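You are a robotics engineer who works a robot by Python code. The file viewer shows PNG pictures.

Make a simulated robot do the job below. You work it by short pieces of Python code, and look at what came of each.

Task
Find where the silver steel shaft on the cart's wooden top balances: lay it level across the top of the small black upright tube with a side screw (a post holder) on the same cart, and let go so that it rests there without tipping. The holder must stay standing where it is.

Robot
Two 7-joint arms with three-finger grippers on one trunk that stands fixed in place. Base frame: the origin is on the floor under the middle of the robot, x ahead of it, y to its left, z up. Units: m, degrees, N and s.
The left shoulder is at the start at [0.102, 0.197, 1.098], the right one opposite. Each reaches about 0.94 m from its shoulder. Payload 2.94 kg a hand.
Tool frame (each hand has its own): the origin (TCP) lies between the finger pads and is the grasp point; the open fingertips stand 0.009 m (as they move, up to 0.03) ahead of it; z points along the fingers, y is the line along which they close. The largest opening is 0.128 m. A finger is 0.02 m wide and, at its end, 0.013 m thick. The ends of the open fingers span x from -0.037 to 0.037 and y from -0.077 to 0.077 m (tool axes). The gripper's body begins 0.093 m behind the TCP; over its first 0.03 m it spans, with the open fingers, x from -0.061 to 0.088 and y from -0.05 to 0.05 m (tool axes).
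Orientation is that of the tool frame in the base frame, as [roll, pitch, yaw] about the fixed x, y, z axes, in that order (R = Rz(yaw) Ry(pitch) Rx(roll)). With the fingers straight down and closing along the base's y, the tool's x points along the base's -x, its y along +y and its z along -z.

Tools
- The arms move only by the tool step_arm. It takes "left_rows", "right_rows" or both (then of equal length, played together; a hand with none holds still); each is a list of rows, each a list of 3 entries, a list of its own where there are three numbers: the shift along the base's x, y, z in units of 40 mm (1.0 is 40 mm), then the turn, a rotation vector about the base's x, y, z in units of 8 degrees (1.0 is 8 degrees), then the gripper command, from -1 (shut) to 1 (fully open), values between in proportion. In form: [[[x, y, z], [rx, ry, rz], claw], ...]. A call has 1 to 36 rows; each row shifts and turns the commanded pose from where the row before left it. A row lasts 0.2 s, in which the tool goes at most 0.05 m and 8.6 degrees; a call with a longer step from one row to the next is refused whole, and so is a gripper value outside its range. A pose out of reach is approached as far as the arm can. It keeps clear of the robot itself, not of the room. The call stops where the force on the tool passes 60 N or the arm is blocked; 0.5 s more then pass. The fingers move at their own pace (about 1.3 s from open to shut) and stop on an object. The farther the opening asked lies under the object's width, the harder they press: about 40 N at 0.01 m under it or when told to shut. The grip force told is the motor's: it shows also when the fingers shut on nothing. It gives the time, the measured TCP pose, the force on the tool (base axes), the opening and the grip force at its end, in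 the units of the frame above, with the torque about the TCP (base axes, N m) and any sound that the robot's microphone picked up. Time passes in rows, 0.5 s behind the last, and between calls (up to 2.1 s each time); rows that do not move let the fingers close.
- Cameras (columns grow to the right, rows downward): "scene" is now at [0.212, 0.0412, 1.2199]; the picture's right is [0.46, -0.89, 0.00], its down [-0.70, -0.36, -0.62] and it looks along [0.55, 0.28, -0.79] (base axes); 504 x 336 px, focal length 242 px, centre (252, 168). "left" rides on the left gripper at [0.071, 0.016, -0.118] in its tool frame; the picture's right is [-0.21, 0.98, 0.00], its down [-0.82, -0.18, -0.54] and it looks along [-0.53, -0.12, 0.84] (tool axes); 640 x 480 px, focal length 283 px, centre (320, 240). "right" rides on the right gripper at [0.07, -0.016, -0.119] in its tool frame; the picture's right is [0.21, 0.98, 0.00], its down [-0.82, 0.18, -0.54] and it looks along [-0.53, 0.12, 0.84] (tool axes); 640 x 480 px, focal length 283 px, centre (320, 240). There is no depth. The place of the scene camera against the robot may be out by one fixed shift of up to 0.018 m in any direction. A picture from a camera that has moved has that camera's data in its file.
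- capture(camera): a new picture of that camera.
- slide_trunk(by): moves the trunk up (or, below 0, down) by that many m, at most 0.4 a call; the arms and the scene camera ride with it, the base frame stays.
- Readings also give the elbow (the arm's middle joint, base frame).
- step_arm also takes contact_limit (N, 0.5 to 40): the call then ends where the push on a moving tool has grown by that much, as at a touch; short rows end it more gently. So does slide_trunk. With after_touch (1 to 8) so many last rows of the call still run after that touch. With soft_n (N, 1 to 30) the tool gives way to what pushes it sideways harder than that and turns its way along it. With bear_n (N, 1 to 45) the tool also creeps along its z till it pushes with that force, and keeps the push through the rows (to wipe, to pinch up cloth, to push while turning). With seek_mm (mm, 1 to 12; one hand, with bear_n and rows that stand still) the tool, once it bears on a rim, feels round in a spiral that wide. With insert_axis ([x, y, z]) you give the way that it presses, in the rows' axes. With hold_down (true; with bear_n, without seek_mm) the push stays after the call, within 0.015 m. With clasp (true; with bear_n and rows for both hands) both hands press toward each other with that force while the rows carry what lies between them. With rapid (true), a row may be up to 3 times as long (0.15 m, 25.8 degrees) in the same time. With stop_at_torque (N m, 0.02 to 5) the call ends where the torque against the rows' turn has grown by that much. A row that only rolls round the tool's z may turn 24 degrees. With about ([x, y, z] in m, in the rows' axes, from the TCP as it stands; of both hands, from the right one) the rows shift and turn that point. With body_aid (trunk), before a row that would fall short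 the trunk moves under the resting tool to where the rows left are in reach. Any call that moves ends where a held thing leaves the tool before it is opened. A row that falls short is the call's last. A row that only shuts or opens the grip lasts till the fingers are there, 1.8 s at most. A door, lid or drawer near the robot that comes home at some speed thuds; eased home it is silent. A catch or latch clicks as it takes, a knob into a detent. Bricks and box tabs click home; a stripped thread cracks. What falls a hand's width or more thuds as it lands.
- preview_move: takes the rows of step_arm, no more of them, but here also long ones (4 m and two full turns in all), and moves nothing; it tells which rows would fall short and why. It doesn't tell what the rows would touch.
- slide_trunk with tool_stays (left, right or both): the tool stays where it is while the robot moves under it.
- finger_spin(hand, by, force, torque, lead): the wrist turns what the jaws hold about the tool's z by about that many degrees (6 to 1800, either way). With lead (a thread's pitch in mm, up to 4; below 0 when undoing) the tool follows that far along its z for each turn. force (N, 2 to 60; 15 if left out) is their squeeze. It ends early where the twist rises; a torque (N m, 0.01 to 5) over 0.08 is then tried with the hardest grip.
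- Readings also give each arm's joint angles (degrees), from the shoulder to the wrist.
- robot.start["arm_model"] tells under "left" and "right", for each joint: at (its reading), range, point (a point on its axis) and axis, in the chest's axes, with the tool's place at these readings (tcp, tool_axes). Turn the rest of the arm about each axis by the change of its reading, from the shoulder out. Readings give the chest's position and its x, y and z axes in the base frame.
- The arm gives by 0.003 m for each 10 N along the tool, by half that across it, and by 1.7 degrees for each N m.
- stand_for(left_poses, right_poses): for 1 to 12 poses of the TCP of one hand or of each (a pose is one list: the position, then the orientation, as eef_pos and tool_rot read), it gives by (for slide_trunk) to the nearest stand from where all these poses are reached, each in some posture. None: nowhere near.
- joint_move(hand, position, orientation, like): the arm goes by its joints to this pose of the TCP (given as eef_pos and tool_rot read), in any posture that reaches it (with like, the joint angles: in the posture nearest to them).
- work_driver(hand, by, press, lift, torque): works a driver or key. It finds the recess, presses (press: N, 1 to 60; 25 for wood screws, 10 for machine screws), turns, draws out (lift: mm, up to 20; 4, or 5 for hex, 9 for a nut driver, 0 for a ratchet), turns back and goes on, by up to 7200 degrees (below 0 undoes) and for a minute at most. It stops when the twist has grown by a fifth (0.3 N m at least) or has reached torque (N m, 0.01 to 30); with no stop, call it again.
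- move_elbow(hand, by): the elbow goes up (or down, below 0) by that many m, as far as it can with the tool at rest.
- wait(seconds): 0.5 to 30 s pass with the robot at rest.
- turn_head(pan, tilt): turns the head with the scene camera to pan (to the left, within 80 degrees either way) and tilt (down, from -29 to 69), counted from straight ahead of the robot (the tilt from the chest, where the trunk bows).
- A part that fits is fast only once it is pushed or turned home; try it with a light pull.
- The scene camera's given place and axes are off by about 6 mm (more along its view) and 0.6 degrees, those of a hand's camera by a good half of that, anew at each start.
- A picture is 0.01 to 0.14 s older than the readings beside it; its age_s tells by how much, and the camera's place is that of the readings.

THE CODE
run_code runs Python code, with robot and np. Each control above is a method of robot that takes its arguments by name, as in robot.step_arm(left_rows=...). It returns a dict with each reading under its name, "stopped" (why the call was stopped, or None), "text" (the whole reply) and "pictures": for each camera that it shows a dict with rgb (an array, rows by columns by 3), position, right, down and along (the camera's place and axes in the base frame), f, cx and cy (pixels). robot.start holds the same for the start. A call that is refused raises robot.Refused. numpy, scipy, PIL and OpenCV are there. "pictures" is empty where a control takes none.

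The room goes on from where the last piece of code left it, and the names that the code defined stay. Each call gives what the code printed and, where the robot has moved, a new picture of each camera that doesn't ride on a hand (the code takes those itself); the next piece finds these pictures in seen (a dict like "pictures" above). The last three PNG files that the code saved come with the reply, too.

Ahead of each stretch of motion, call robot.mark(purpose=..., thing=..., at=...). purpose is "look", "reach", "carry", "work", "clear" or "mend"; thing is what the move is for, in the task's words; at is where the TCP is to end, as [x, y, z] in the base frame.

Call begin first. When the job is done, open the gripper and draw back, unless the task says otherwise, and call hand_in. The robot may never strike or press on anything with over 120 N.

Request:
begin()

```text
The code runs in /workdir/runs/start0.
time: 0.0
left_eef_pos: [0.4244, 0.3394, 1.0966]
left_tool_rot: [180.0, 0.1, -180.0]
left_ft_force: [-0.7, -0.1, -0.1]
left_torque: [0.02, 0.0, 0.01]
left_grip_width: 0.1278
left_grasp_force: 0.1
left_joint angles: [42.8, 106.1, 24.7, 116.1, -62.1, 111.6, -134.7]
left_elbow: [0.1882, 0.5384, 1.1976]
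right_eef_pos: [0.5632, -0.102, 1.1225]
right_tool_rot: [180.0, 0.1, 180.0]
right_ft_force: [0.0, -0.3, -0.2]
right_torque: [0.02, -0.03, 0.02]
right_grip_width: 0.1282
right_grasp_force: 0.0
right_joint angles: [127.6, 63.4, -54.3, 96.8, -73.3, 115.2, -111.8]
right_elbow: [0.4233, -0.3696, 1.2067]
trunk travel left (down, up): [-0.316, 0.231]
chest position: [0.0709, 0.0003, 1.1131]
chest axes: [[0.8313, 0.0, -0.5557], [0.0, 1.0, 0.0], [0.5557, 0.0, 0.8313]]
head pan, tilt: [27.2, 51.8]
at 0 s; pictures: scene
```

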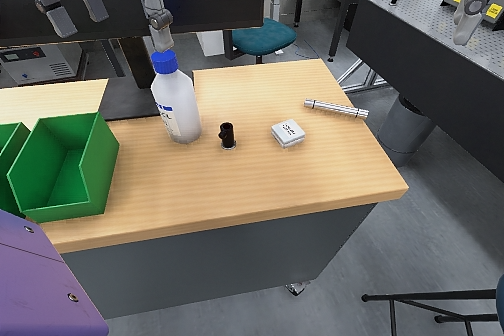

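```python
import numpy as np
from PIL import Image
s=robot.start
print(s.keys())
for k,v in s.items():
    if k not in('pictures','text'): print(k,v)
def info(p):
    print({k:(np.round(v,4).tolist() if k!='rgb' else v.shape) for k,v in p.items()})
P={}
for c in ['scene','left','right']:
    r=robot.capture(camera=c)
    P[c]=r['pictures'][c]; info(P[c])
Image.fromarray(P['scene']['rgb']).resize((1512,1008),Image.LANCZOS).save('scene.png')
Image.fromarray(P['left']['rgb']).resize((1280,960),Image.LANCZOS).save('left.png')
Image.fromarray(P['right']['rgb']).resize((1280,960),Image.LANCZOS).save('right.png')
```

```text
dict_keys(['stopped', 'text', 'time', 'left_eef_pos', 'left_tool_rot', 'left_ft_force', 'left_torque', 'left_grip_width', 'left_grasp_force', 'left_joint angles', 'left_elbow', 'right_eef_pos', 'right_tool_rot', 'right_ft_force', 'right_torque', 'right_grip_width', 'right_grasp_force', 'right_joint angles', 'right_elbow', 'trunk travel left (down, up)', 'chest position', 'chest axes', 'head pan, tilt', 'pictures', 'arm_model'])
stopped None
time 0.0
left_eef_pos [0.4244, 0.3394, 1.0966]
left_tool_rot [180.0, 0.1, -180.0]
left_ft_force [-0.7, -0.1, -0.1]
left_torque [0.02, 0.0, 0.01]
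left_grip_width 0.1278
left_grasp_force 0.1
left_joint angles [42.8, 106.1, 24.7, 116.1, -62.1, 111.6, -134.7]
left_elbow [0.1882, 0.5384, 1.1976]
right_eef_pos [0.5632, -0.102, 1.1225]
right_tool_rot [180.0, 0.1, 180.0]
right_ft_force [0.0, -0.3, -0.2]
right_torque [0.02, -0.03, 0.02]
right_grip_width 0.1282
right_grasp_force 0.0
right_joint angles [127.6, 63.4, -54.3, 96.8, -73.3, 115.2, -111.8]
right_elbow [0.4233, -0.3696, 1.2067]
trunk travel left (down, up) [-0.316, 0.231]
chest position [0.0709, 0.0003, 1.1131]
chest axes [[0.8313, 0.0, -0.5557], [0.0, 1.0, 0.0], [0.5557, 0.0, 0.8313]]
head pan, tilt [27.2, 51.8]
arm_model {'left': {'at': [42.8, 106.15, 24.66, 116.1, -62.14, 111.64, -134.73], 'range': [[-66.0, 170.0], [-23.0, 147.0], [-147.0, 147.0], [2.0, 144.0], [-164.0, 164.0], [-115.0, 115.0], [-172.0, 172.0]], 'point': [[0.02, 0.1256, 0.0], [0.0347, 0.1969, 0.0055], [0.036, 0.3016, 0.0364], [0.0511, 0.5377, 0.1361], [0.0932, 0.4899, 0.2282], [0.1706, 0.339, 0.3813], [0.2012, 0.339, 0.3356]], 'axis': [[0.0, -0.9553, -0.2955], [0.7337, -0.2008, 0.6491], [-0.0124, -0.9591, -0.2827], [0.9235, 0.0975, -0.371], [-0.3389, 0.6606, -0.6699], [0.5905, 0.7037, 0.3952], [-0.5558, -0.0004, 0.8313]], 'slides': [False, False, False, False, False, False, False], 'tcp': [0.3029, 0.3391, 0.1834], 'tool_axes': [[-0.8313, 0.0002, -0.5558], [-0.0001, 1.0, 0.0004], [0.5558, 0.0004, -0.8313]]}, 'right': {'at': [127.65, 63.37, -54.31, 96.76, -73.33, 115.16, -111.78], 'range': [[-66.0, 170.0], [-23.0, 147.0], [-147.0, 147.0], [2.0, 144.0], [-164.0, 164.0], [-115.0, 115.0], [-172.0, 172.0]], 'point': [[0.02, -0.1256, 0.0], [0.0371, -0.1883, 0.0332], [0.0969, -0.25, 0.1006], [0.24, -0.3694, 0.2771], [0.262, -0.2937, 0.3567], [0.2716, -0.1016, 0.4801], [0.3022, -0.1016, 0.4344]], 'axis':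 [[0.0, -0.9553, 0.2955], [0.6108, -0.234, -0.7564], [0.5482, -0.5644, 0.6172], [-0.8294, -0.2718, 0.4881], [0.0424, 0.8405, 0.5401], [-0.7716, 0.371, -0.5168], [0.5565, 0.0, -0.8309]], 'slides': [False, False, False, False, False, False, False], 'tcp': [0.4041, -0.1016, 0.2823], 'tool_axes': [[-0.8309, -0.0001, -0.5565], [-0.0001, 1.0, 0.0], [0.5565, 0.0, -0.8309]]}}
{'position': [0.212, 0.0412, 1.2199], 'right': [0.4575, -0.8892, 0.0], 'down': [-0.6992, -0.3597, -0.6179], 'along': [0.5494, 0.2827, -0.7863], 'f': 242.0, 'cx': 252.0, 'cy': 168.0, 'age_s': 0.053, 'rgb': (336, 504, 3)}
{'position': [0.3539, 0.355, 1.2159], 'right': [0.2158, 0.9765, -0.0005], 'down': [0.8213, -0.1813, 0.541], 'along': [0.5282, -0.1171, -0.841], 'f': 283.2, 'cx': 320.0, 'cy': 240.0, 'age_s': 0.036, 'rgb': (480, 640, 3)}
{'position': [0.4933, -0.1185, 1.2426], 'right': [-0.2139, 0.9769, 0.0004], 'down': [0.8214, 0.1796, 0.5414], 'along': [0.5288, 0.1161, -0.8408], 'f': 283.2, 'cx': 320.0, 'cy': 240.0, 'age_s': 0.054, 'rgb': (480, 640, 3)}
at 0 s; pictures: scene.png, left.png, right.png
```

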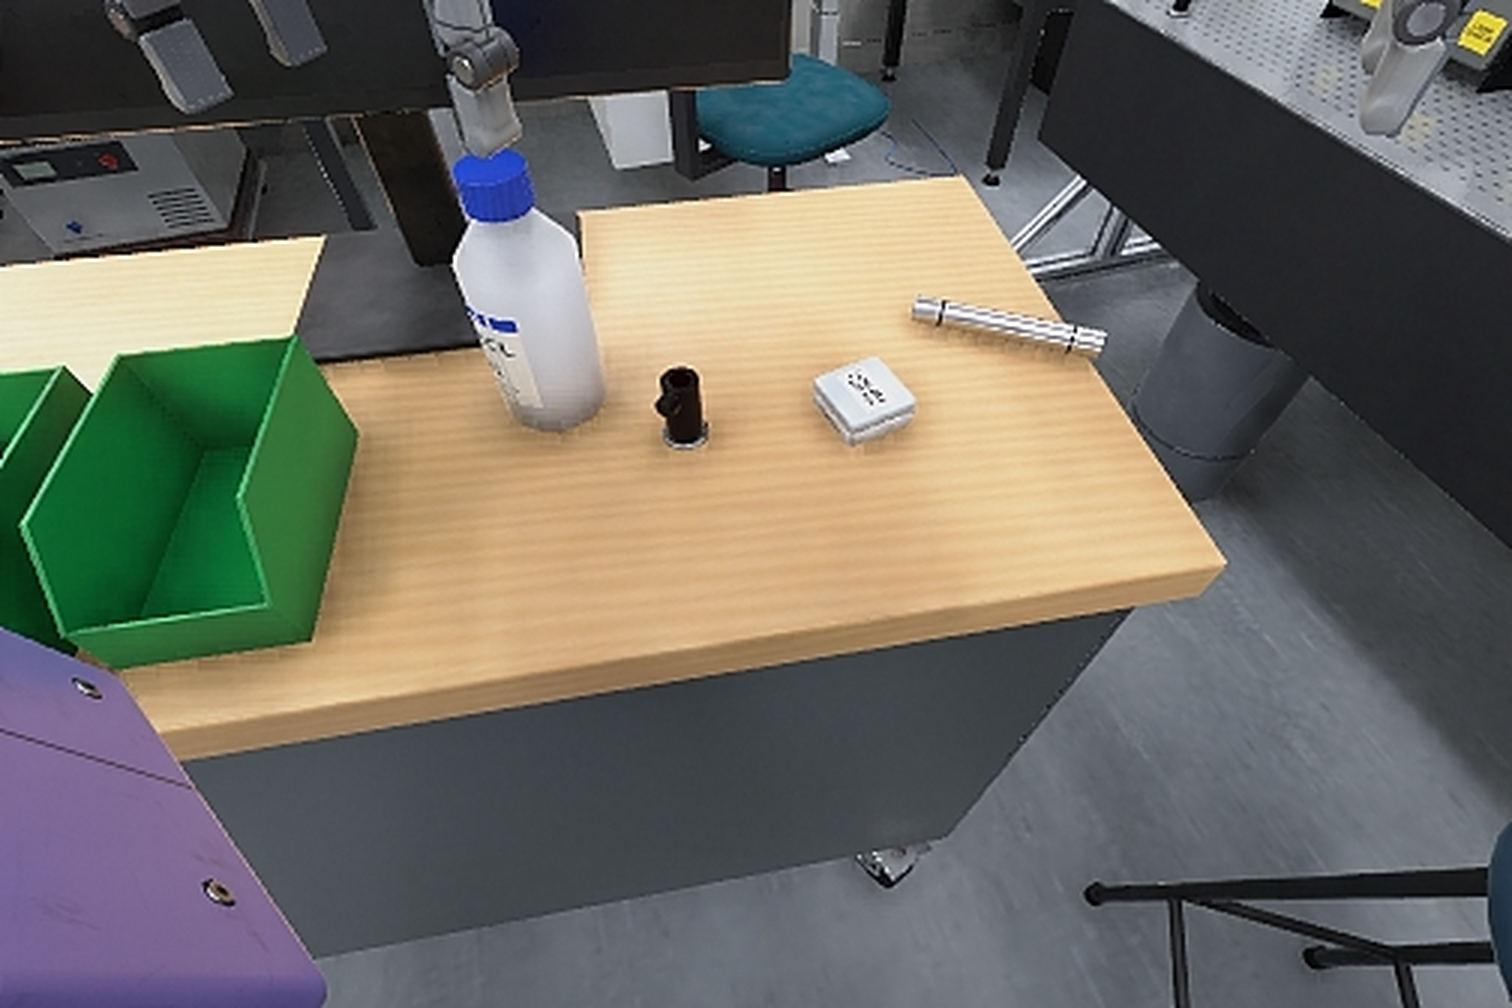

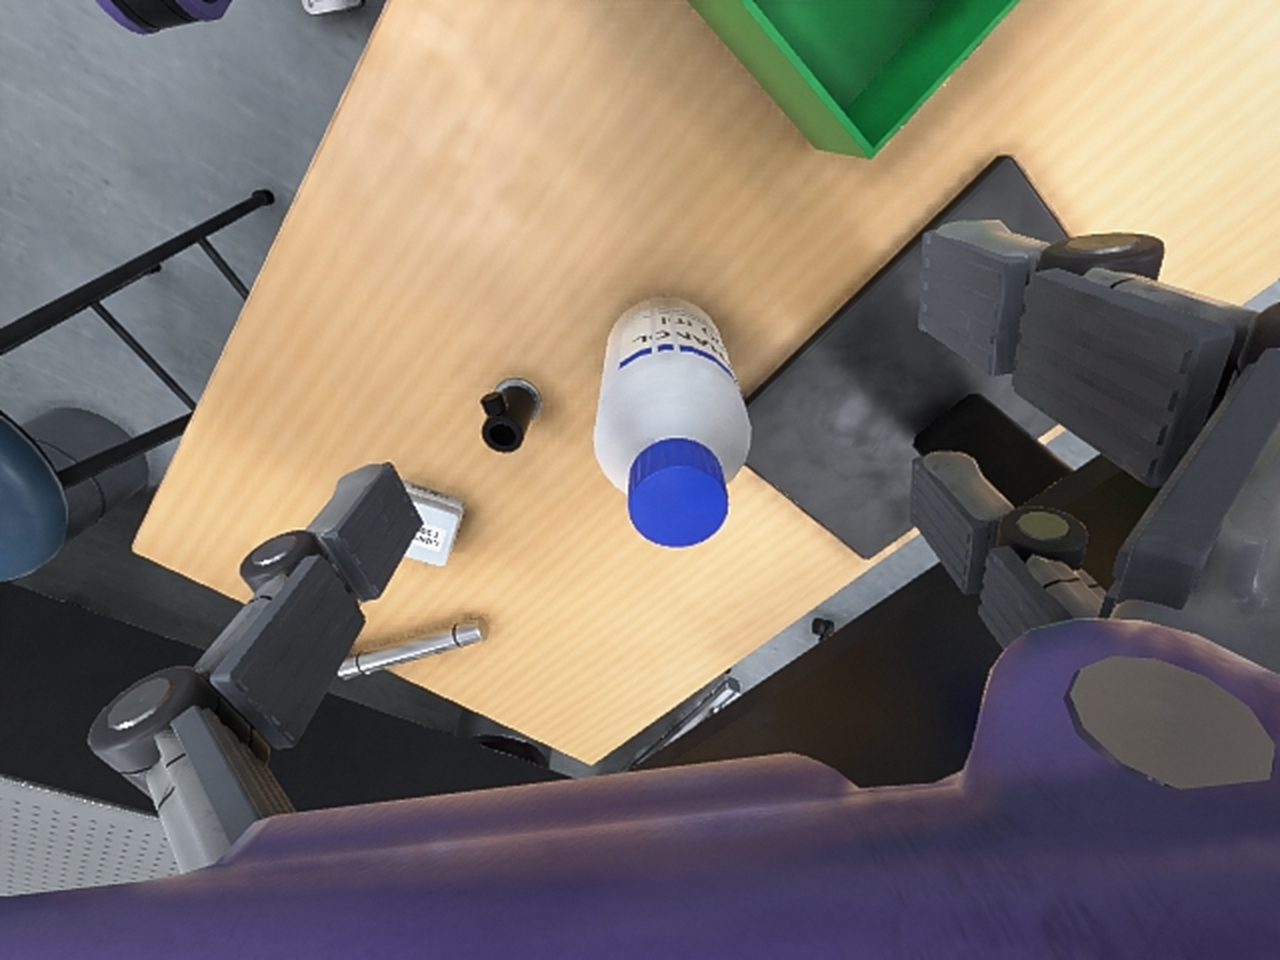

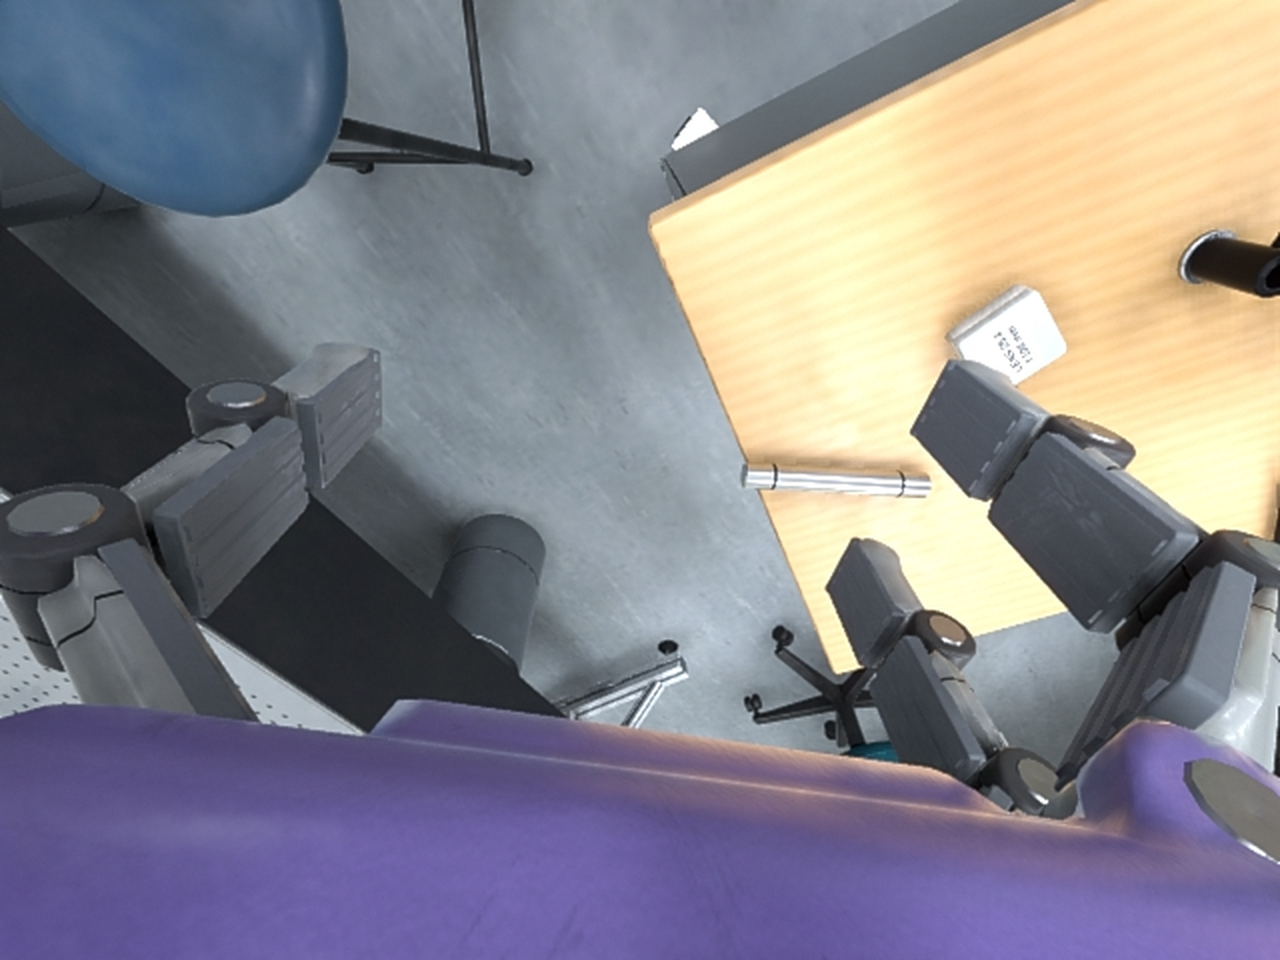

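```python
from PIL import ImageDraw
def crop(p,x0,y0,x1,y1,sc,grid=10,gamma=1.0):
    a=p['rgb'] if isinstance(p,dict) else p
    a=(255*(np.clip(a,0,255)/255.)**gamma).astype(np.uint8)
    im=Image.fromarray(a).crop((x0,y0,x1,y1)).resize(((x1-x0)*sc,(y1-y0)*sc),Image.BICUBIC)
    d=ImageDraw.Draw(im)
    if grid:
        for x in range((x0//grid+1)*grid,x1,grid):
            d.line([((x-x0)*sc,0),((x-x0)*sc,8)],fill=(255,0,0)); d.text(((x-x0)*sc+2,8),str(x),fill=(255,0,0))
            for y in range((y0//grid+1)*grid,y1,grid):
                d.ellipse([(x-x0)*sc-1,(y-y0)*sc-1,(x-x0)*sc+1,(y-y0)*sc+1],fill=(255,0,0))
        for y in range((y0//grid+1)*grid,y1,grid):
            d.line([(0,(y-y0)*sc),(8,(y-y0)*sc)],fill=(255,0,0)); d.text((10,(y-y0)*sc-5),str(y),fill=(255,0,0))
    return im
def avg(c,n=6):
    ps=[robot.capture(camera=c)['pictures'][c] for i in range(n)]
    p=dict(ps[-1]); p['rgb']=np.mean([q['rgb'].astype(float) for q in ps],0); return p
A={c:avg(c) for c in ['scene','left','right']}
crop(A['scene'],200,80,420,210,7).save('a.png')
crop(A['left'],150,170,310,350,7).save('b.png')
crop(A['right'],350,90,640,270,5).save('c.png')
```

```text
at 0 s; pictures: a.png, b.png, c.png
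```

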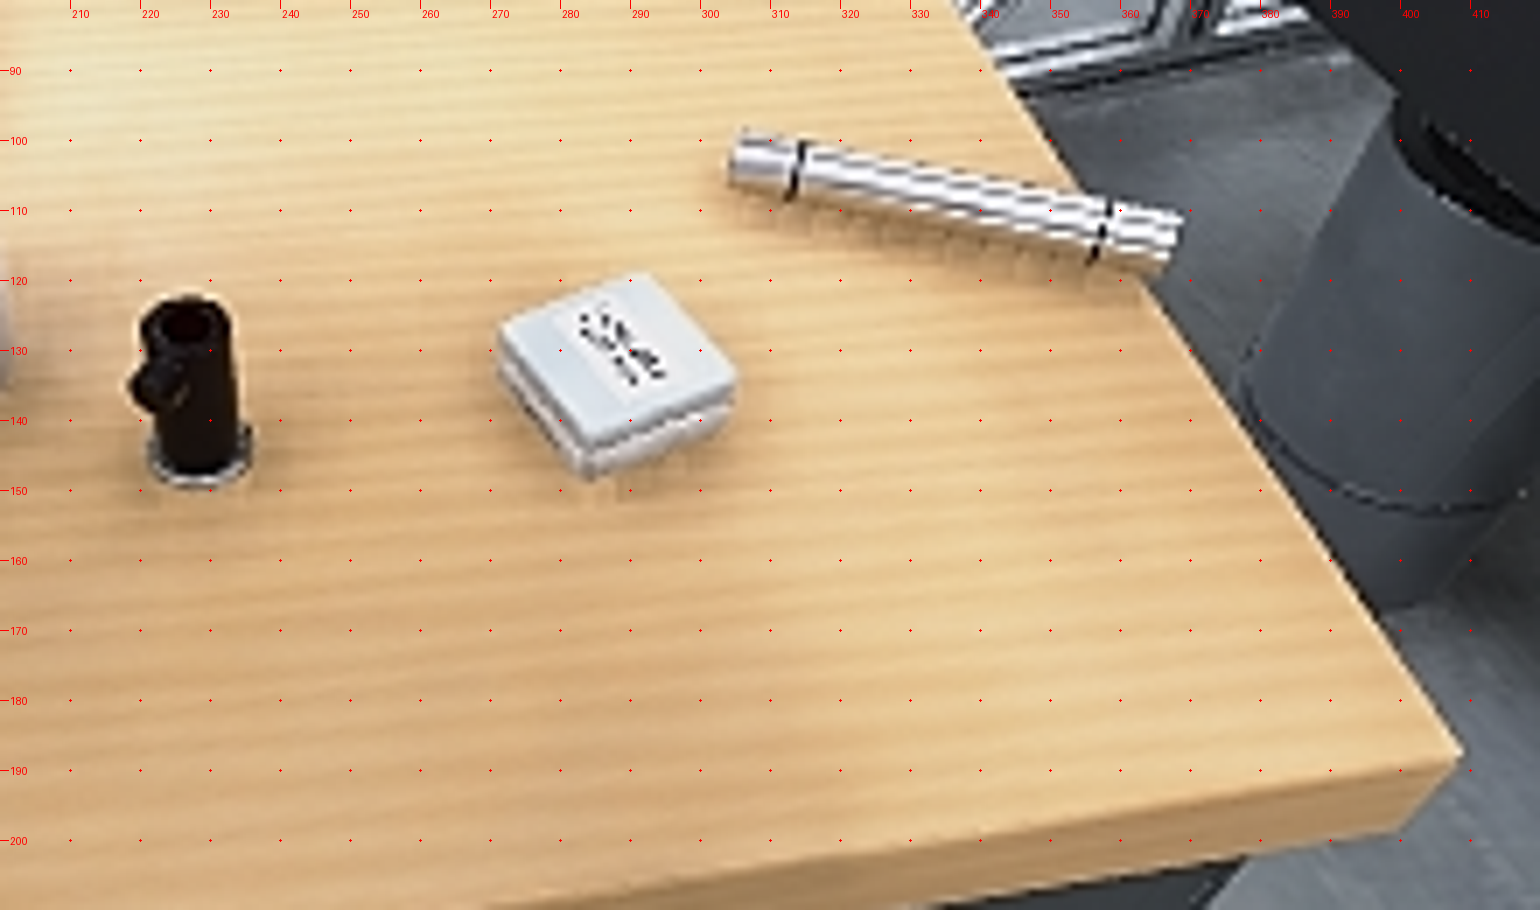

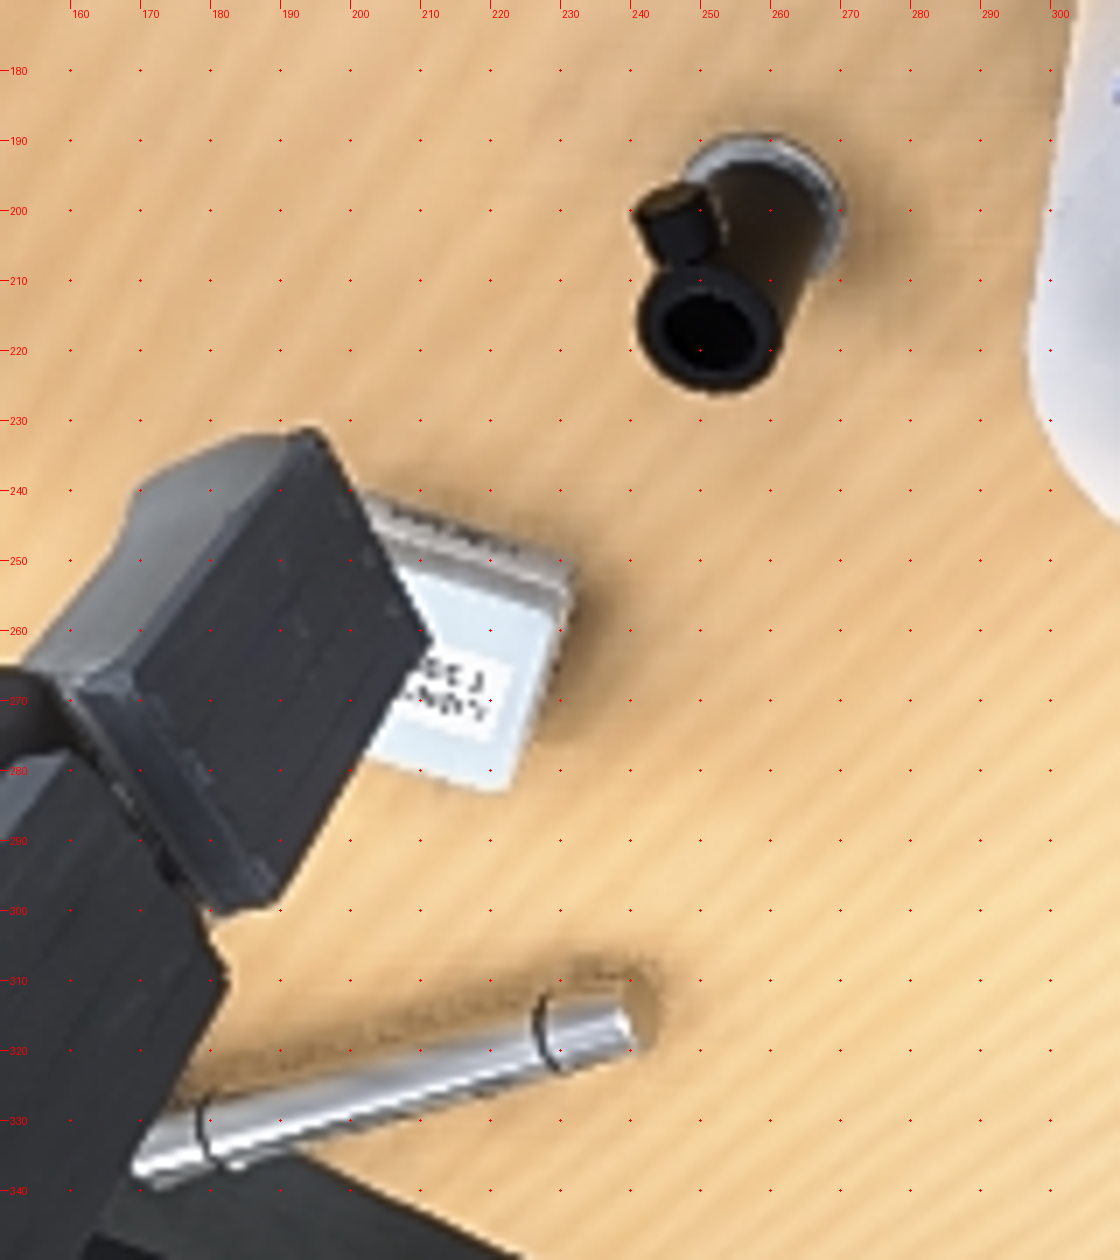

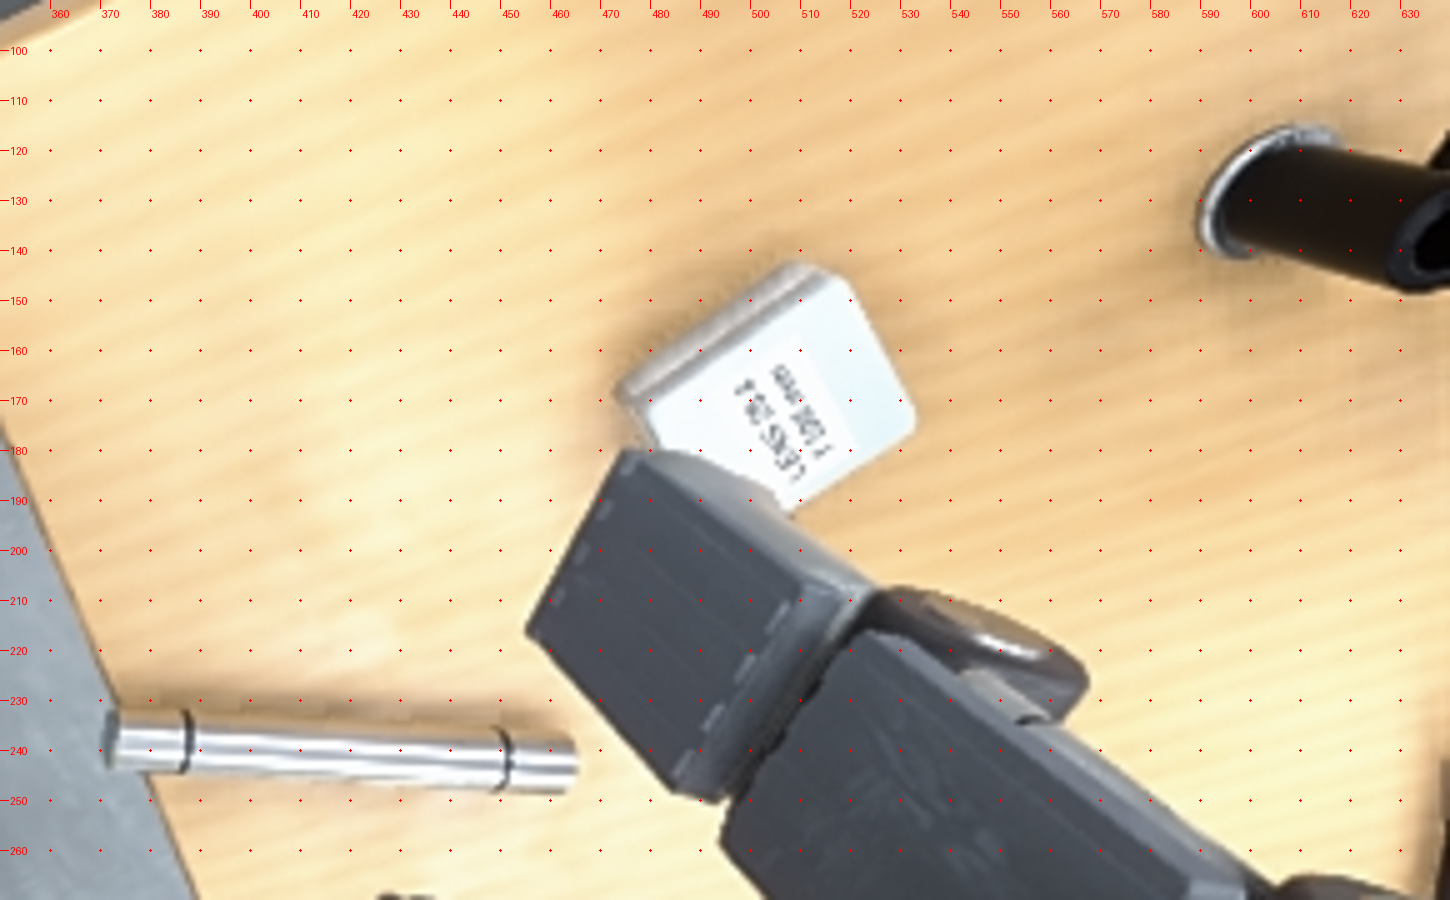

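```python
def ray(p,u,v):
    d=np.array(p['along'])+np.array(p['right'])*(u-p['cx'])/p['f']+np.array(p['down'])*(v-p['cy'])/p['f']
    return np.array(p['position']),d/np.linalg.norm(d)
def proj(p,X):
    d=np.array(X)-np.array(p['position']); z=d@np.array(p['along'])
    return np.stack([p['cx']+p['f']*(d@np.array(p['right']))/z,p['cy']+p['f']*(d@np.array(p['down']))/z],-1)
def tri(obs):
    M=np.zeros((3,3));b=np.zeros(3)
    for p,u,v in obs:
        o,d=ray(p,u,v);Q=np.eye(3)-np.outer(d,d);M+=Q;b+=Q@o
    X=np.linalg.solve(M,b)
    return X,[np.round(proj(p,X)-[u,v],1).tolist() for p,u,v in obs]
def onz(p,u,v,z):
    o,d=ray(p,u,v);return o+d*(z-o[2])/d[2]
S,L,R=A['scene'],A['left'],A['right']
pts={'holder top':[(S,226.3,126.5),(L,251.2,217)],
'holder base':[(S,228.5,144),(L,258.7,200.5),(R,604.5,128)],
'corner near':[(S,408.8,187.3),(L,66,274),(R,325,109)],
'corner far':[(S,321,58.5),(L,296,382),(R,418,338)],
'groove A':[(S,313.3,104.3),(L,229,317.5),(R,450,242)],
'groove B':[(S,357,113),(L,181,331.5),(R,387,238)],
'box corner':[(S,291.5,118.5),(L,222.3,283.2),(R,507,193)],
'box corner2':[(S,271,127.5),(L,230,257),(R,533.5,175)],
}
for k,o in pts.items():
    X,e=tri(o);print(k,np.round(X,4),e)
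    if len(o)==3:
        X,e=tri(o[1:]);print('    hands',np.round(X,4),e)
```

```text
holder top [0.4931 0.2392 0.9129] [[0.3, -0.3], [0.1, -0.7]]
holder base [0.4905 0.2399 0.8709] [[-1.2, -1.3], [-1.1, -0.9], [-2.9, 0.2]]
    hands [0.4902 0.2415 0.8733] [[-0.3, -0.5], [-0.1, 0.7]]
corner near [ 0.5455 -0.0982  0.8679] [[2.3, 0.5], [-0.1, -1.5], [2.0, 2.7]]
    hands [ 0.5456 -0.1005  0.868 ] [[-1.4, -1.2], [0.2, 2.3]]
corner far [0.9177 0.1774 0.8652] [[0.2, -1.4], [0.2, -1.0], [-0.6, -1.0]]
    hands [0.9169 0.1774 0.868 ] [[0.0, 0.1], [-0.0, -0.0]]
groove A [0.681  0.1248 0.8805] [[0.6, -1.7], [0.5, -1.7], [-0.6, -0.8]]
    hands [0.6811 0.1246 0.8836] [[-0.1, -0.3], [0.0, 0.3]]
groove B [0.695  0.0292 0.8808] [[1.0, -1.7], [0.7, -2.1], [-0.2, -0.4]]
    hands [0.6951 0.0289 0.884 ] [[-0.3, -0.5], [0.1, 0.7]]
box corner [0.5909 0.1506 0.897 ] [[-2.2, -1.9], [-2.9, -3.1], [-3.6, 2.5]]
    hands [0.5902 0.1541 0.8995] [[-1.4, -2.6], [0.1, 3.4]]
box corner2 [0.5587 0.1772 0.8871] [[-0.4, -1.8], [-0.2, -1.2], [-2.0, -0.9]]
    hands [0.5589 0.1782 0.8899] [[-0.1, -0.1], [0.0, 0.1]]
at 0 s; pictures: none, as the robot has not moved
```

```python
crop(A['scene'],0,0,290,170,5).save('a.png')
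crop(A['left'],280,130,560,400,4,gamma=0.7).save('b.png')
zt=0.868
for nm,p,uv in [('R endB',R,(372,237.7)),('R endA',R,(464.5,242.7)),('S endA',S,(305,102.5)),('S endB',S,(367.5,114.7)),('L endA',L,(241,314.5))]:
    print(nm,np.round(onz(p,*uv,zt+0.0095),4))
print(onz(R,387,231.7,zt+.009)-onz(R,387,244.7,zt+.009))
```

```text
R endB [0.7019 0.0085 0.8775]
R endA [0.6801 0.1508 0.8775]
S endA [0.676  0.1437 0.8775]
S endB [0.6974 0.0083 0.8775]
L endA [0.6853 0.1432 0.8775]
[-0.02236593 -0.00798511  0.        ]
at 0 s; pictures: a.png, b.png
```

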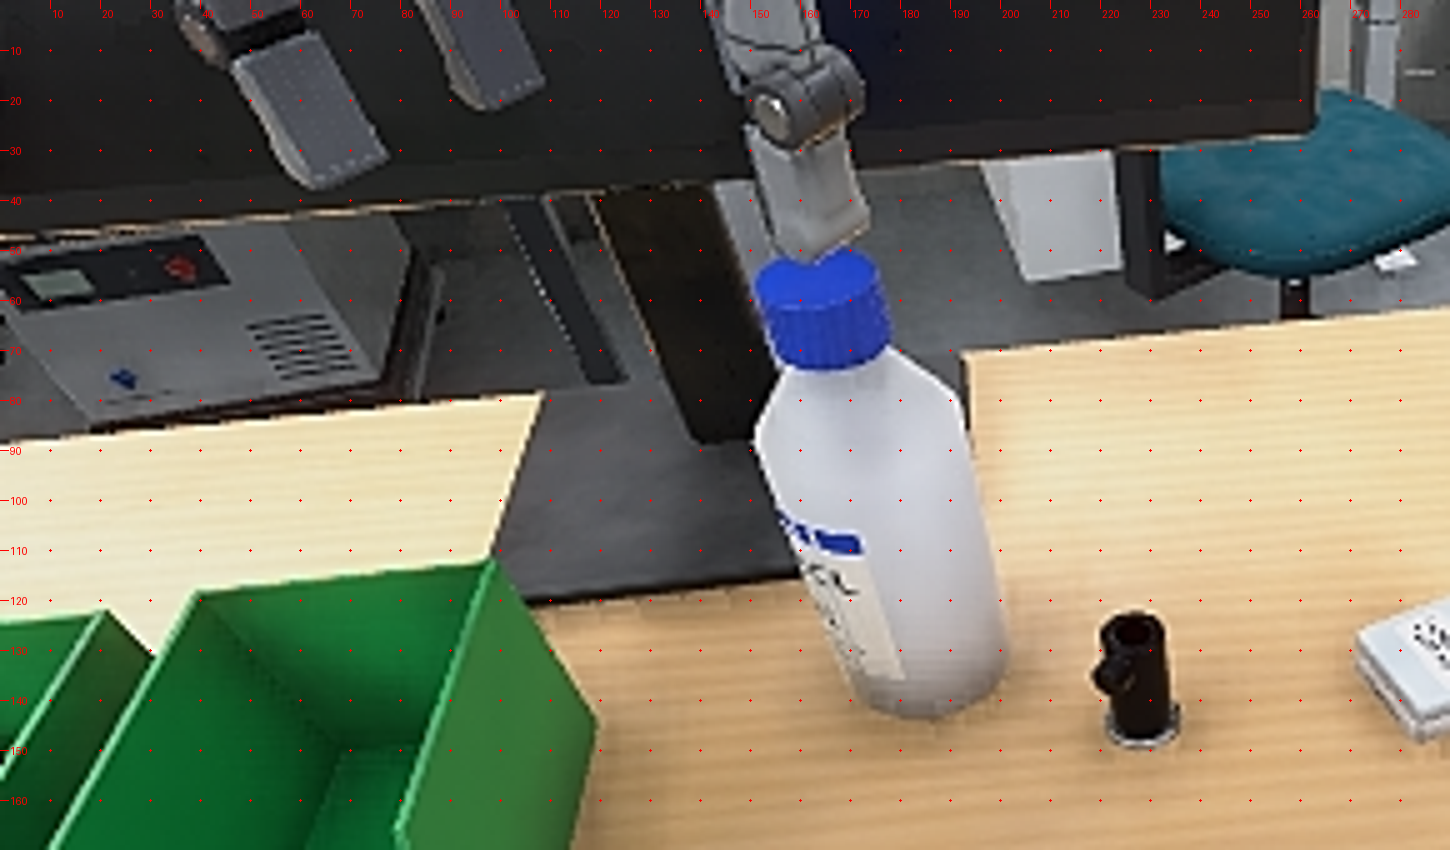

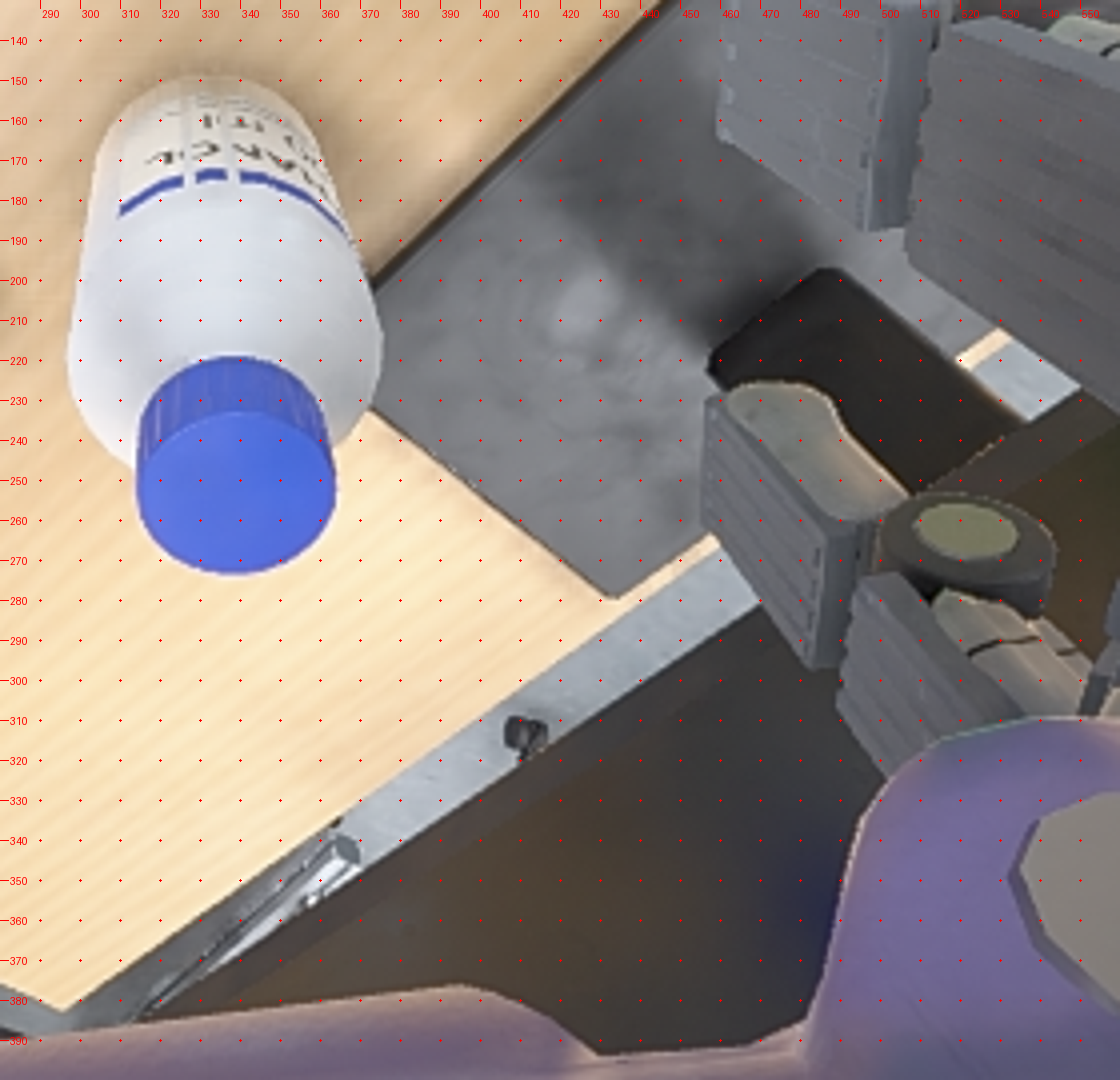

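```python
X,e=tri([(S,163,55.5),(L,339,253)]);print('cap top',X,e)
print('cap r',np.linalg.norm(onz(L,314,253,X[2])-onz(L,364,253,X[2]))/2)
for z in (0.98,1.0,1.02):
    a,b=onz(L,297,218,z),onz(L,375.5,216,z);print(z,(a+b)/2,np.linalg.norm(a-b)/2)
n=np.cross(ray(L,314,385)[1],ray(L,549,226)[1]);oL=np.array(L['position'])
for uv in [(262,26.5),(140,35.5),(0,47)]:
    o,d=ray(S,*uv);t=(oL-o)@n/(d@n);print('monitor',o+t*d)
r=robot.capture(camera='left');print(r['text'])
```

```text
cap top [0.48645244 0.34164082 1.02737421] [[0.5, -0.7], [0.3, -1.6]]
cap r 0.020390597273924057
0.98 [0.48020412 0.34256515 0.98      ] 0.036928201902060476
1.0 [0.46949584 0.34361939 1.        ] 0.03379736664118206
1.02 [0.45878756 0.34467364 1.02      ] 0.030666531380303706
monitor [0.70407659 0.27097698 1.00587003]
monitor [0.55462016 0.46498618 1.00686557]
monitor [0.40287972 0.66836142 1.0042883 ]
taken
at 0 s; pictures: none, as the robot has not moved
```

```python
for t in (1,1,2,2):
    r=robot.wait(seconds=t);print(t,r['time'],r['left_ft_force'],r['left_torque'],r['right_ft_force'],r['right_torque'])
print(r['text'])
```

```text
1 1.0 [0.1, -0.3, -0.3] [-0.02, 0.0, 0.0] [-0.2, 0.4, -0.1] [-0.01, -0.03, 0.01]
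1 2.0 [0.2, -0.4, -0.2] [0.02, -0.02, 0.01] [-0.2, -0.4, -0.5] [-0.02, -0.01, 0.03]
2 4.0 [0.7, -0.3, 0.1] [-0.01, -0.03, 0.01] [-0.8, 0.3, -0.6] [0.03, -0.02, 0.02]
2 6.0 [0.6, -0.3, 0.6] [0.01, -0.01, 0.0] [0.4, 0.3, -0.3] [0.01, -0.03, -0.04]
time: 6.0
left_eef_pos: [0.4244, 0.3394, 1.0966]
left_tool_rot: [180.0, 0.1, -180.0]
left_ft_force: [0.6, -0.3, 0.6]
left_mean force: [-0.22, 0.13, 0.01]
left_torque: [0.01, -0.01, 0.0]
left_grip_width: 0.1278
left_grasp_force: 0.1
left_joint angles: [42.8, 106.1, 24.7, 116.1, -62.1, 111.6, -134.7]
left_elbow: [0.1882, 0.5384, 1.1976]
right_eef_pos: [0.5632, -0.102, 1.1225]
right_tool_rot: [180.0, 0.1, 180.0]
right_ft_force: [0.4, 0.3, -0.3]
right_mean force: [0.01, -0.24, 0.07]
right_torque: [0.01, -0.03, -0.04]
right_grip_width: 0.1282
right_grasp_force: 0.0
right_joint angles: [127.6, 63.4, -54.3, 96.8, -73.3, 115.2, -111.8]
right_elbow: [0.4233, -0.3696, 1.2067]
trunk travel left (down, up): [-0.316, 0.231]
chest position: [0.0709, 0.0003, 1.1131]
chest axes: [[0.8313, 0.0, -0.5558], [0.0, 1.0, 0.0], [0.5558, 0.0, 0.8313]]
head pan, tilt: [27.2, 51.8]
at 6 s; pictures: scene
```

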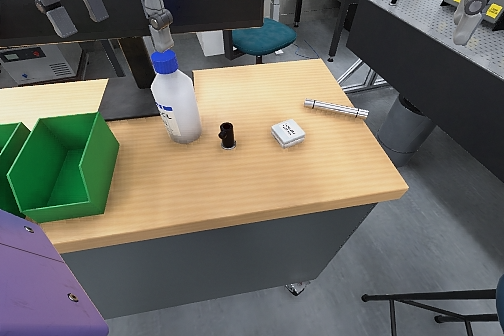

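```python
from scipy.spatial.transform import Rotation as Rot
def Rof(r,h='left'): return Rot.from_euler('xyz',r[h+'_tool_rot'],degrees=True)
def Rdown(az): return Rot.from_euler('xyz',[180,0,az],degrees=True)
def g(w): return float(np.clip(w/0.064-1,-1,1))
def bez(Ps,s):
    Ps=[np.array(p,float) for p in Ps]
    while len(Ps)>1: Ps=[a*(1-s)+b*s for a,b in zip(Ps[:-1],Ps[1:])]
    return Ps[0]
def rows_for(Ps,R0,R1,g0,g1,n):
    t=np.linspace(0,1,n+1); s=t*t*(3-2*t)
    rv=(R1*R0.inv()).as_rotvec(degrees=True)
    rows=[]
    for i in range(n):
        d=bez(Ps,s[i+1])-bez(Ps,s[i])
        rows.append([(d/0.04).tolist(),(rv*(s[i+1]-s[i])/8).tolist(),float(g0+(g1-g0)*s[i+1])])
    return rows
def show(r,h='left'):
    print(r['time'],r['stopped'],{k[len(h)+1:]:v for k,v in r.items() if k.startswith(h)})
p0=np.array(r['left_eef_pos'])
pre=np.array([0.689,0.077,0.965])
rows=rows_for([p0,p0+[0.11,-0.11,0.0],pre+[0,0,0.09],pre],Rof(r),Rdown(278.5),1,g(0.06),22)
print(robot.preview_move(left_rows=rows)['text'])
```

```text
left hand would fall short: row 11, 12, 13, 14, 15, 16, 17, 18, 19, 20, 21 (row 11: the arm would meet the robot's body; short by 0.027 m and 6.0 degrees; the last pose is in reach with the trunk moved by 0.1 m; with body_aid the robot looks for a place from which the rows are in reach)
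at 6 s; pictures: scene
```

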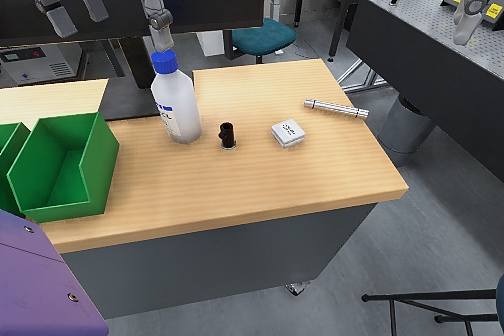

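```python
R0=Rof(r);pr=np.array(r['right_eef_pos']);RR=Rof(r,'right')
rr=rows_for([pr,pr+[-0.05,-0.15,-0.03]],RR,RR,1,1,22)
print('right away:',robot.preview_move(left_rows=rows,right_rows=rr)['text'])
r2=rows_for([p0,p0+[0.06,-0.14,0.0],pre+[-0.1,0.08,0.02],pre],R0,Rdown(278.5),1,g(0.06),22)
print('lower:',robot.preview_move(left_rows=r2)['text'])
r3=rows_for([p0,p0+[0.11,-0.11,0.0],pre+[0,0,0.09],pre],R0,Rdown(98.5),1,g(0.06),22)
print('other yaw:',robot.preview_move(left_rows=r3)['text'])
for az in (98.5,278.5):
    r4=rows_for([pr,pre+[0,0,0.09],pre-[0,0,0.065]],RR,Rdown(az),1,g(0.06),18)
    print('right',az,robot.preview_move(right_rows=r4)['text'])
    r5=r4+rows_for([pre-[0,0,0.065],pre+[0,0,0.03],[0.492,0.24,1.0],[0.492,0.24,0.95]],Rdown(az),Rdown(184),1,g(0.06),18)
    l5=rows_for([p0,p0+[-0.1,0.1,0.0]],R0,R0,1,1,18)+[[[0,0,0],[0,0,0],1]]*18
    print('right+place',az,robot.preview_move(right_rows=r5)['text'])
    print('right+place, left away',az,robot.preview_move(right_rows=r5,left_rows=l5)['text'])
print(robot.stand_for(left_poses=[[0.689,0.077,0.9,180,0,-81.5],[0.689,0.077,0.97,180,0,-81.5],[0.492,0.24,0.95,180,0,184]])['text'])
print(robot.stand_for(right_poses=[[0.689,0.077,0.9,180,0,-81.5],[0.689,0.077,0.97,180,0,-81.5],[0.492,0.24,0.95,180,0,184]])['text'])
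```

```text
right away: left hand would fall short: row 11, 12, 13, 14, 15, 16, 17, 18, 19, 20, 21 (row 11: the arm would meet the robot's body; short by 0.027 m and 6.0 degrees; the last pose is in reach with the trunk moved by 0.1 m; with body_aid the robot looks for a place from which the rows are in reach)
lower: left hand would fall short: row 13, 14, 15, 16, 17, 18, 19, 20, 21 (row 13: the arm would meet the robot's body; short by 0.027 m and 7.0 degrees; the last pose is in reach with the trunk moved by 0.1 m; with body_aid the robot looks for a place from which the rows are in reach)
other yaw: left hand would fall short: row 10, 11, 12, 13, 14, 15, 16, 17, 18, 19, 20, 21 (row 10: the arm would meet the robot's body; short by 0.012 m and 2.0 degrees; the last pose is in reach with the trunk moved by 0.1 m; with body_aid the robot looks for a place from which the rows are in reach)
right 98.5 every row is in reach
right+place 98.5 every row is in reach
right+place, left away 98.5 left hand would fall short: row 8, 9, 10, 11, 12, 13, 14, 15, 16, 17 (row 8: the arm would meet the robot's body; short by 0.007 m and 0.0 degrees; another posture of the arm reaches the last pose; with body_aid the robot looks for a place from which the rows are in reach)
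right 278.5 right hand would fall short: row 10, 11, 12, 13, 14, 15, 16, 17 (row 10: joint 7 at its end (1 is at the shoulder); short by 0.012 m and 4.0 degrees; another posture of the arm reaches the last pose; with body_aid the robot looks for a place from which the rows are in reach)
right+place 278.5 right hand would fall short: row 10, 11, 12, 13, 14, 15, 16, 17, 26, 27, 28, 29 (row 10: joint 7 at its end (1 is at the shoulder); short by 0.012 m and 4.0 degrees; another posture of the arm reaches the last pose; with body_aid the robot looks for a place from which the rows are in reach)
right+place, left away 278.5 left hand would fall short: row 8, 9, 10, 11, 12, 13, 14, 15, 16, 17 (row 8: the arm would meet the robot's body; short by 0.007 m and 0.0 degrees; another posture of the arm reaches the last pose; with body_aid the robot looks for a place from which the rows are in reach)
right hand would fall short: row 10, 11, 12, 13, 14, 15, 16, 17, 26, 27, 28, 29 (row 10: joint 7 at its end (1 is at the shoulder); short by 0.012 m and 4.0 degrees; another posture of the arm reaches the last pose; with body_aid the robot looks for a place from which the rows are in reach)
by: 0.1
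by: 0.0
at 6 s; pictures: scene
```

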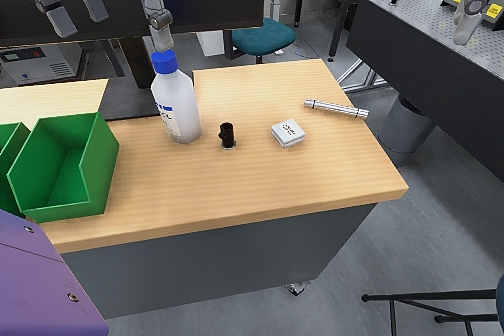

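```python
pre=np.array([0.689,0.077,0.97])
rr=rows_for([pr,pre+[-0.01,-0.02,0.09],pre],RR,Rdown(98.5),1,g(0.06),18)
for tgt in ([0.37,0.46,1.0966],[0.36,0.48,1.0966],[0.38,0.455,1.0966],[0.36,0.46,1.08],[0.39,0.455,1.0966]):
    ll=rows_for([p0,tgt],R0,R0,1,1,18)
    print(tgt,robot.preview_move(right_rows=rr,left_rows=ll)['text'])
```

```text
[0.37, 0.46, 1.0966] left hand would fall short: row 9, 10, 11, 12, 13, 14, 15, 16, 17 (row 9: the arm would meet the robot's body; short by 0.008 m and 0.0 degrees; another posture of the arm reaches the last pose; with body_aid the robot looks for a place from which the rows are in reach)
[0.36, 0.48, 1.0966] left hand would fall short: row 8, 9, 10, 11, 12, 13, 14, 15, 16, 17 (row 8: the arm would meet the robot's body; short by 0.006 m and 0.0 degrees; another posture of the arm reaches the last pose; with body_aid the robot looks for a place from which the rows are in reach)
[0.38, 0.455, 1.0966] left hand would fall short: row 10, 11, 12, 13, 14, 15, 16, 17 (row 10: the arm would meet the robot's body; short by 0.01 m and 0.0 degrees; another posture of the arm reaches the last pose; with body_aid the robot looks for a place from which the rows are in reach)
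[0.36, 0.46, 1.08] left hand would fall short: row 9, 10, 11, 12, 13, 14, 15, 16, 17 (row 9: the arm would meet the robot's body; short by 0.004 m and 0.0 degrees; another posture of the arm reaches the last pose; with body_aid the robot looks for a place from which the rows are in reach)
[0.39, 0.455, 1.0966] left hand would fall short: row 10, 11, 12, 13, 14, 15, 16, 17 (row 10: the arm would meet the robot's body; short by 0.006 m and 0.0 degrees; another posture of the arm reaches the last pose; with body_aid the robot looks for a place from which the rows are in reach)
at 6 s; pictures: scene
```

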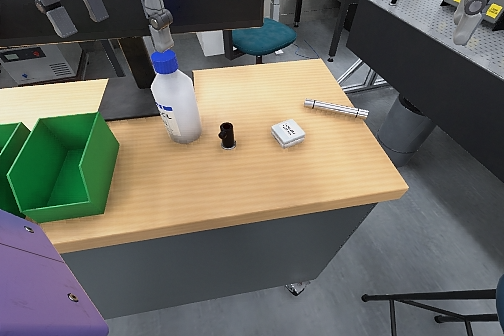

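```python
import itertools
for tgt in ([0.37,0.46,1.0966],[0.37,0.46,1.06],[0.37,0.46,1.14],[0.40,0.44,1.0966],[0.33,0.42,1.0966]):
  for nm,R1 in (('same',R0),('yaw+30',Rdown(210)),('yaw-25',Rdown(155)),('lean out',Rot.from_rotvec([15,-5,0],degrees=True)*R0),('lean fwd',Rot.from_rotvec([0,-15,0],degrees=True)*R0),('lean in',Rot.from_rotvec([-15,-10,0],degrees=True)*R0)):
    ll=rows_for([p0,tgt],R0,R1,1,1,18)
    print(tgt,nm,robot.preview_move(left_rows=ll)['text'][:170])
```

```text
[0.37, 0.46, 1.0966] same left hand would fall short: row 9, 10, 11, 12, 13, 14, 15, 16 (row 9: the arm would meet the robot's body; short by 0.007 m and 0.0 degrees; another posture of the arm re
[0.37, 0.46, 1.0966] yaw+30 left hand would fall short: row 9, 10, 11, 12, 13, 14, 15, 16, 17 (row 9: the arm would meet the robot's body; short by 0.007 m and 2.0 degrees; another posture of the ar
[0.37, 0.46, 1.0966] yaw-25 left hand would fall short: row 9, 10, 11, 12, 13, 14, 15, 16, 17 (row 9: the arm would meet the robot's body; short by 0.007 m and 1.0 degrees; another posture of the ar
[0.37, 0.46, 1.0966] lean out left hand would fall short: row 8, 9, 10, 11, 12, 13, 14, 15, 16 (row 8: the arm would meet the robot's body; short by 0.005 m and 1.0 degrees; another posture of the arm
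[0.37, 0.46, 1.0966] lean fwd every row is in reach
[0.37, 0.46, 1.0966] lean in every row is in reach
[0.37, 0.46, 1.06] same left hand would fall short: row 11, 12, 13, 14, 15, 16, 17 (row 11: the arm would meet the robot's body; short by 0.007 m and 0.0 degrees; another posture of the arm reac
[0.37, 0.46, 1.06] yaw+30 left hand would fall short: row 11, 12, 13, 14, 15, 16, 17 (row 11: the arm would meet the robot's body; short by 0.007 m and 2.0 degrees; another posture of the arm reac
[0.37, 0.46, 1.06] yaw-25 left hand would fall short: row 11, 12, 13, 14, 15, 16, 17 (row 11: the arm would meet the robot's body; short by 0.007 m and 1.0 degrees; another posture of the arm reac
[0.37, 0.46, 1.06] lean out left hand would fall short: row 10, 11, 12, 13, 14, 15, 16, 17 (row 10: the arm would meet the robot's body; short by 0.012 m and 1.0 degrees; another posture of the arm 
[0.37, 0.46, 1.06] lean fwd every row is in reach
[0.37, 0.46, 1.06] lean in every row is in reach
[0.37, 0.46, 1.14] same left hand would fall short: row 8, 9, 10, 11, 12, 13, 14, 15, 16, 17 (row 8: the arm would meet the robot's body; short by 0.011 m and 0.0 degrees; another posture of the
[0.37, 0.46, 1.14] yaw+30 left hand would fall short: row 8, 9, 10, 11, 12, 13, 14, 15, 16 (row 8: the arm would meet the robot's body; short by 0.011 m and 2.0 degrees; another posture of the arm
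[0.37, 0.46, 1.14] yaw-25 left hand would fall short: row 8, 9, 10, 11, 12, 13, 14, 15, 16 (row 8: the arm would meet the robot's body; short by 0.011 m and 2.0 degrees; another posture of the arm
[0.37, 0.46, 1.14] lean out left hand would fall short: row 7, 8, 9, 10, 11, 12, 13, 14, 15, 16, 17 (row 7: the arm would meet the robot's body; short by 0.006 m and 1.0 degrees; another posture of 
[0.37, 0.46, 1.14] lean fwd left hand would fall short: row 10, 11, 12, 13, 14, 15, 16, 17 (row 10: the arm would meet the robot's body; short by 0.009 m and 1.0 degrees; another posture of the arm 
[0.37, 0.46, 1.14] lean in left hand would fall short: row 12, 13, 14, 15, 16, 17 (row 12: the arm would meet the robot's body; short by 0.011 m and 1.0 degrees; another posture of the arm reaches 
[0.4, 0.44, 1.0966] same left hand would fall short: row 12, 13, 14, 15, 16 (row 12: the arm would meet the robot's body; short by 0.008 m and 0.0 degrees; another posture of the arm reaches the 
[0.4, 0.44, 1.0966] yaw+30 left hand would fall short: row 12, 13, 14, 15, 16 (row 12: the arm would meet the robot's body; short by 0.008 m and 2.0 degrees; another posture of the arm reaches the 
[0.4, 0.44, 1.0966] yaw-25 left hand would fall short: row 12, 13, 14, 15, 16 (row 12: the arm would meet the robot's body; short by 0.008 m and 2.0 degrees; another posture of the arm reaches the 
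[0.4, 0.44, 1.0966] lean out left hand would fall short: row 10, 11, 12, 13, 14, 15, 16 (row 10: the arm would meet the robot's body; short by 0.007 m and 1.0 degrees; another posture of the arm reac
[0.4, 0.44, 1.0966] lean fwd every row is in reach
[0.4, 0.44, 1.0966] lean in every row is in reach
[0.33, 0.42, 1.0966] same left hand would fall short: row 9, 10, 11, 12, 13, 14, 15, 16 (row 9: the arm would meet the robot's body; short by 0.009 m and 0.0 degrees; another posture of the arm re
[0.33, 0.42, 1.0966] yaw+30 left hand would fall short: row 9, 10, 11, 12, 13, 14, 15, 16 (row 9: the arm would meet the robot's body; short by 0.009 m and 2.0 degrees; another posture of the arm re
[0.33, 0.42, 1.0966] yaw-25 left hand would fall short: row 9, 10, 11, 12, 13, 14, 15, 16 (row 9: the arm would meet the robot's body; short by 0.009 m and 2.0 degrees; another posture of the arm re
[0.33, 0.42, 1.0966] lean out left hand would fall short: row 8, 9, 10, 11, 12, 13, 14, 15, 16 (row 8: the arm would meet the robot's body; short by 0.008 m and 1.0 degrees; another posture of the arm
[0.33, 0.42, 1.0966] lean fwd left hand would fall short: row 12, 13, 14, 15, 16 (row 12: the arm would meet the robot's body; short by 0.003 m and 0.0 degrees; another posture of the arm reaches the 
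[0.33, 0.42, 1.0966] lean in every row is in reach
at 6 s; pictures: scene
```

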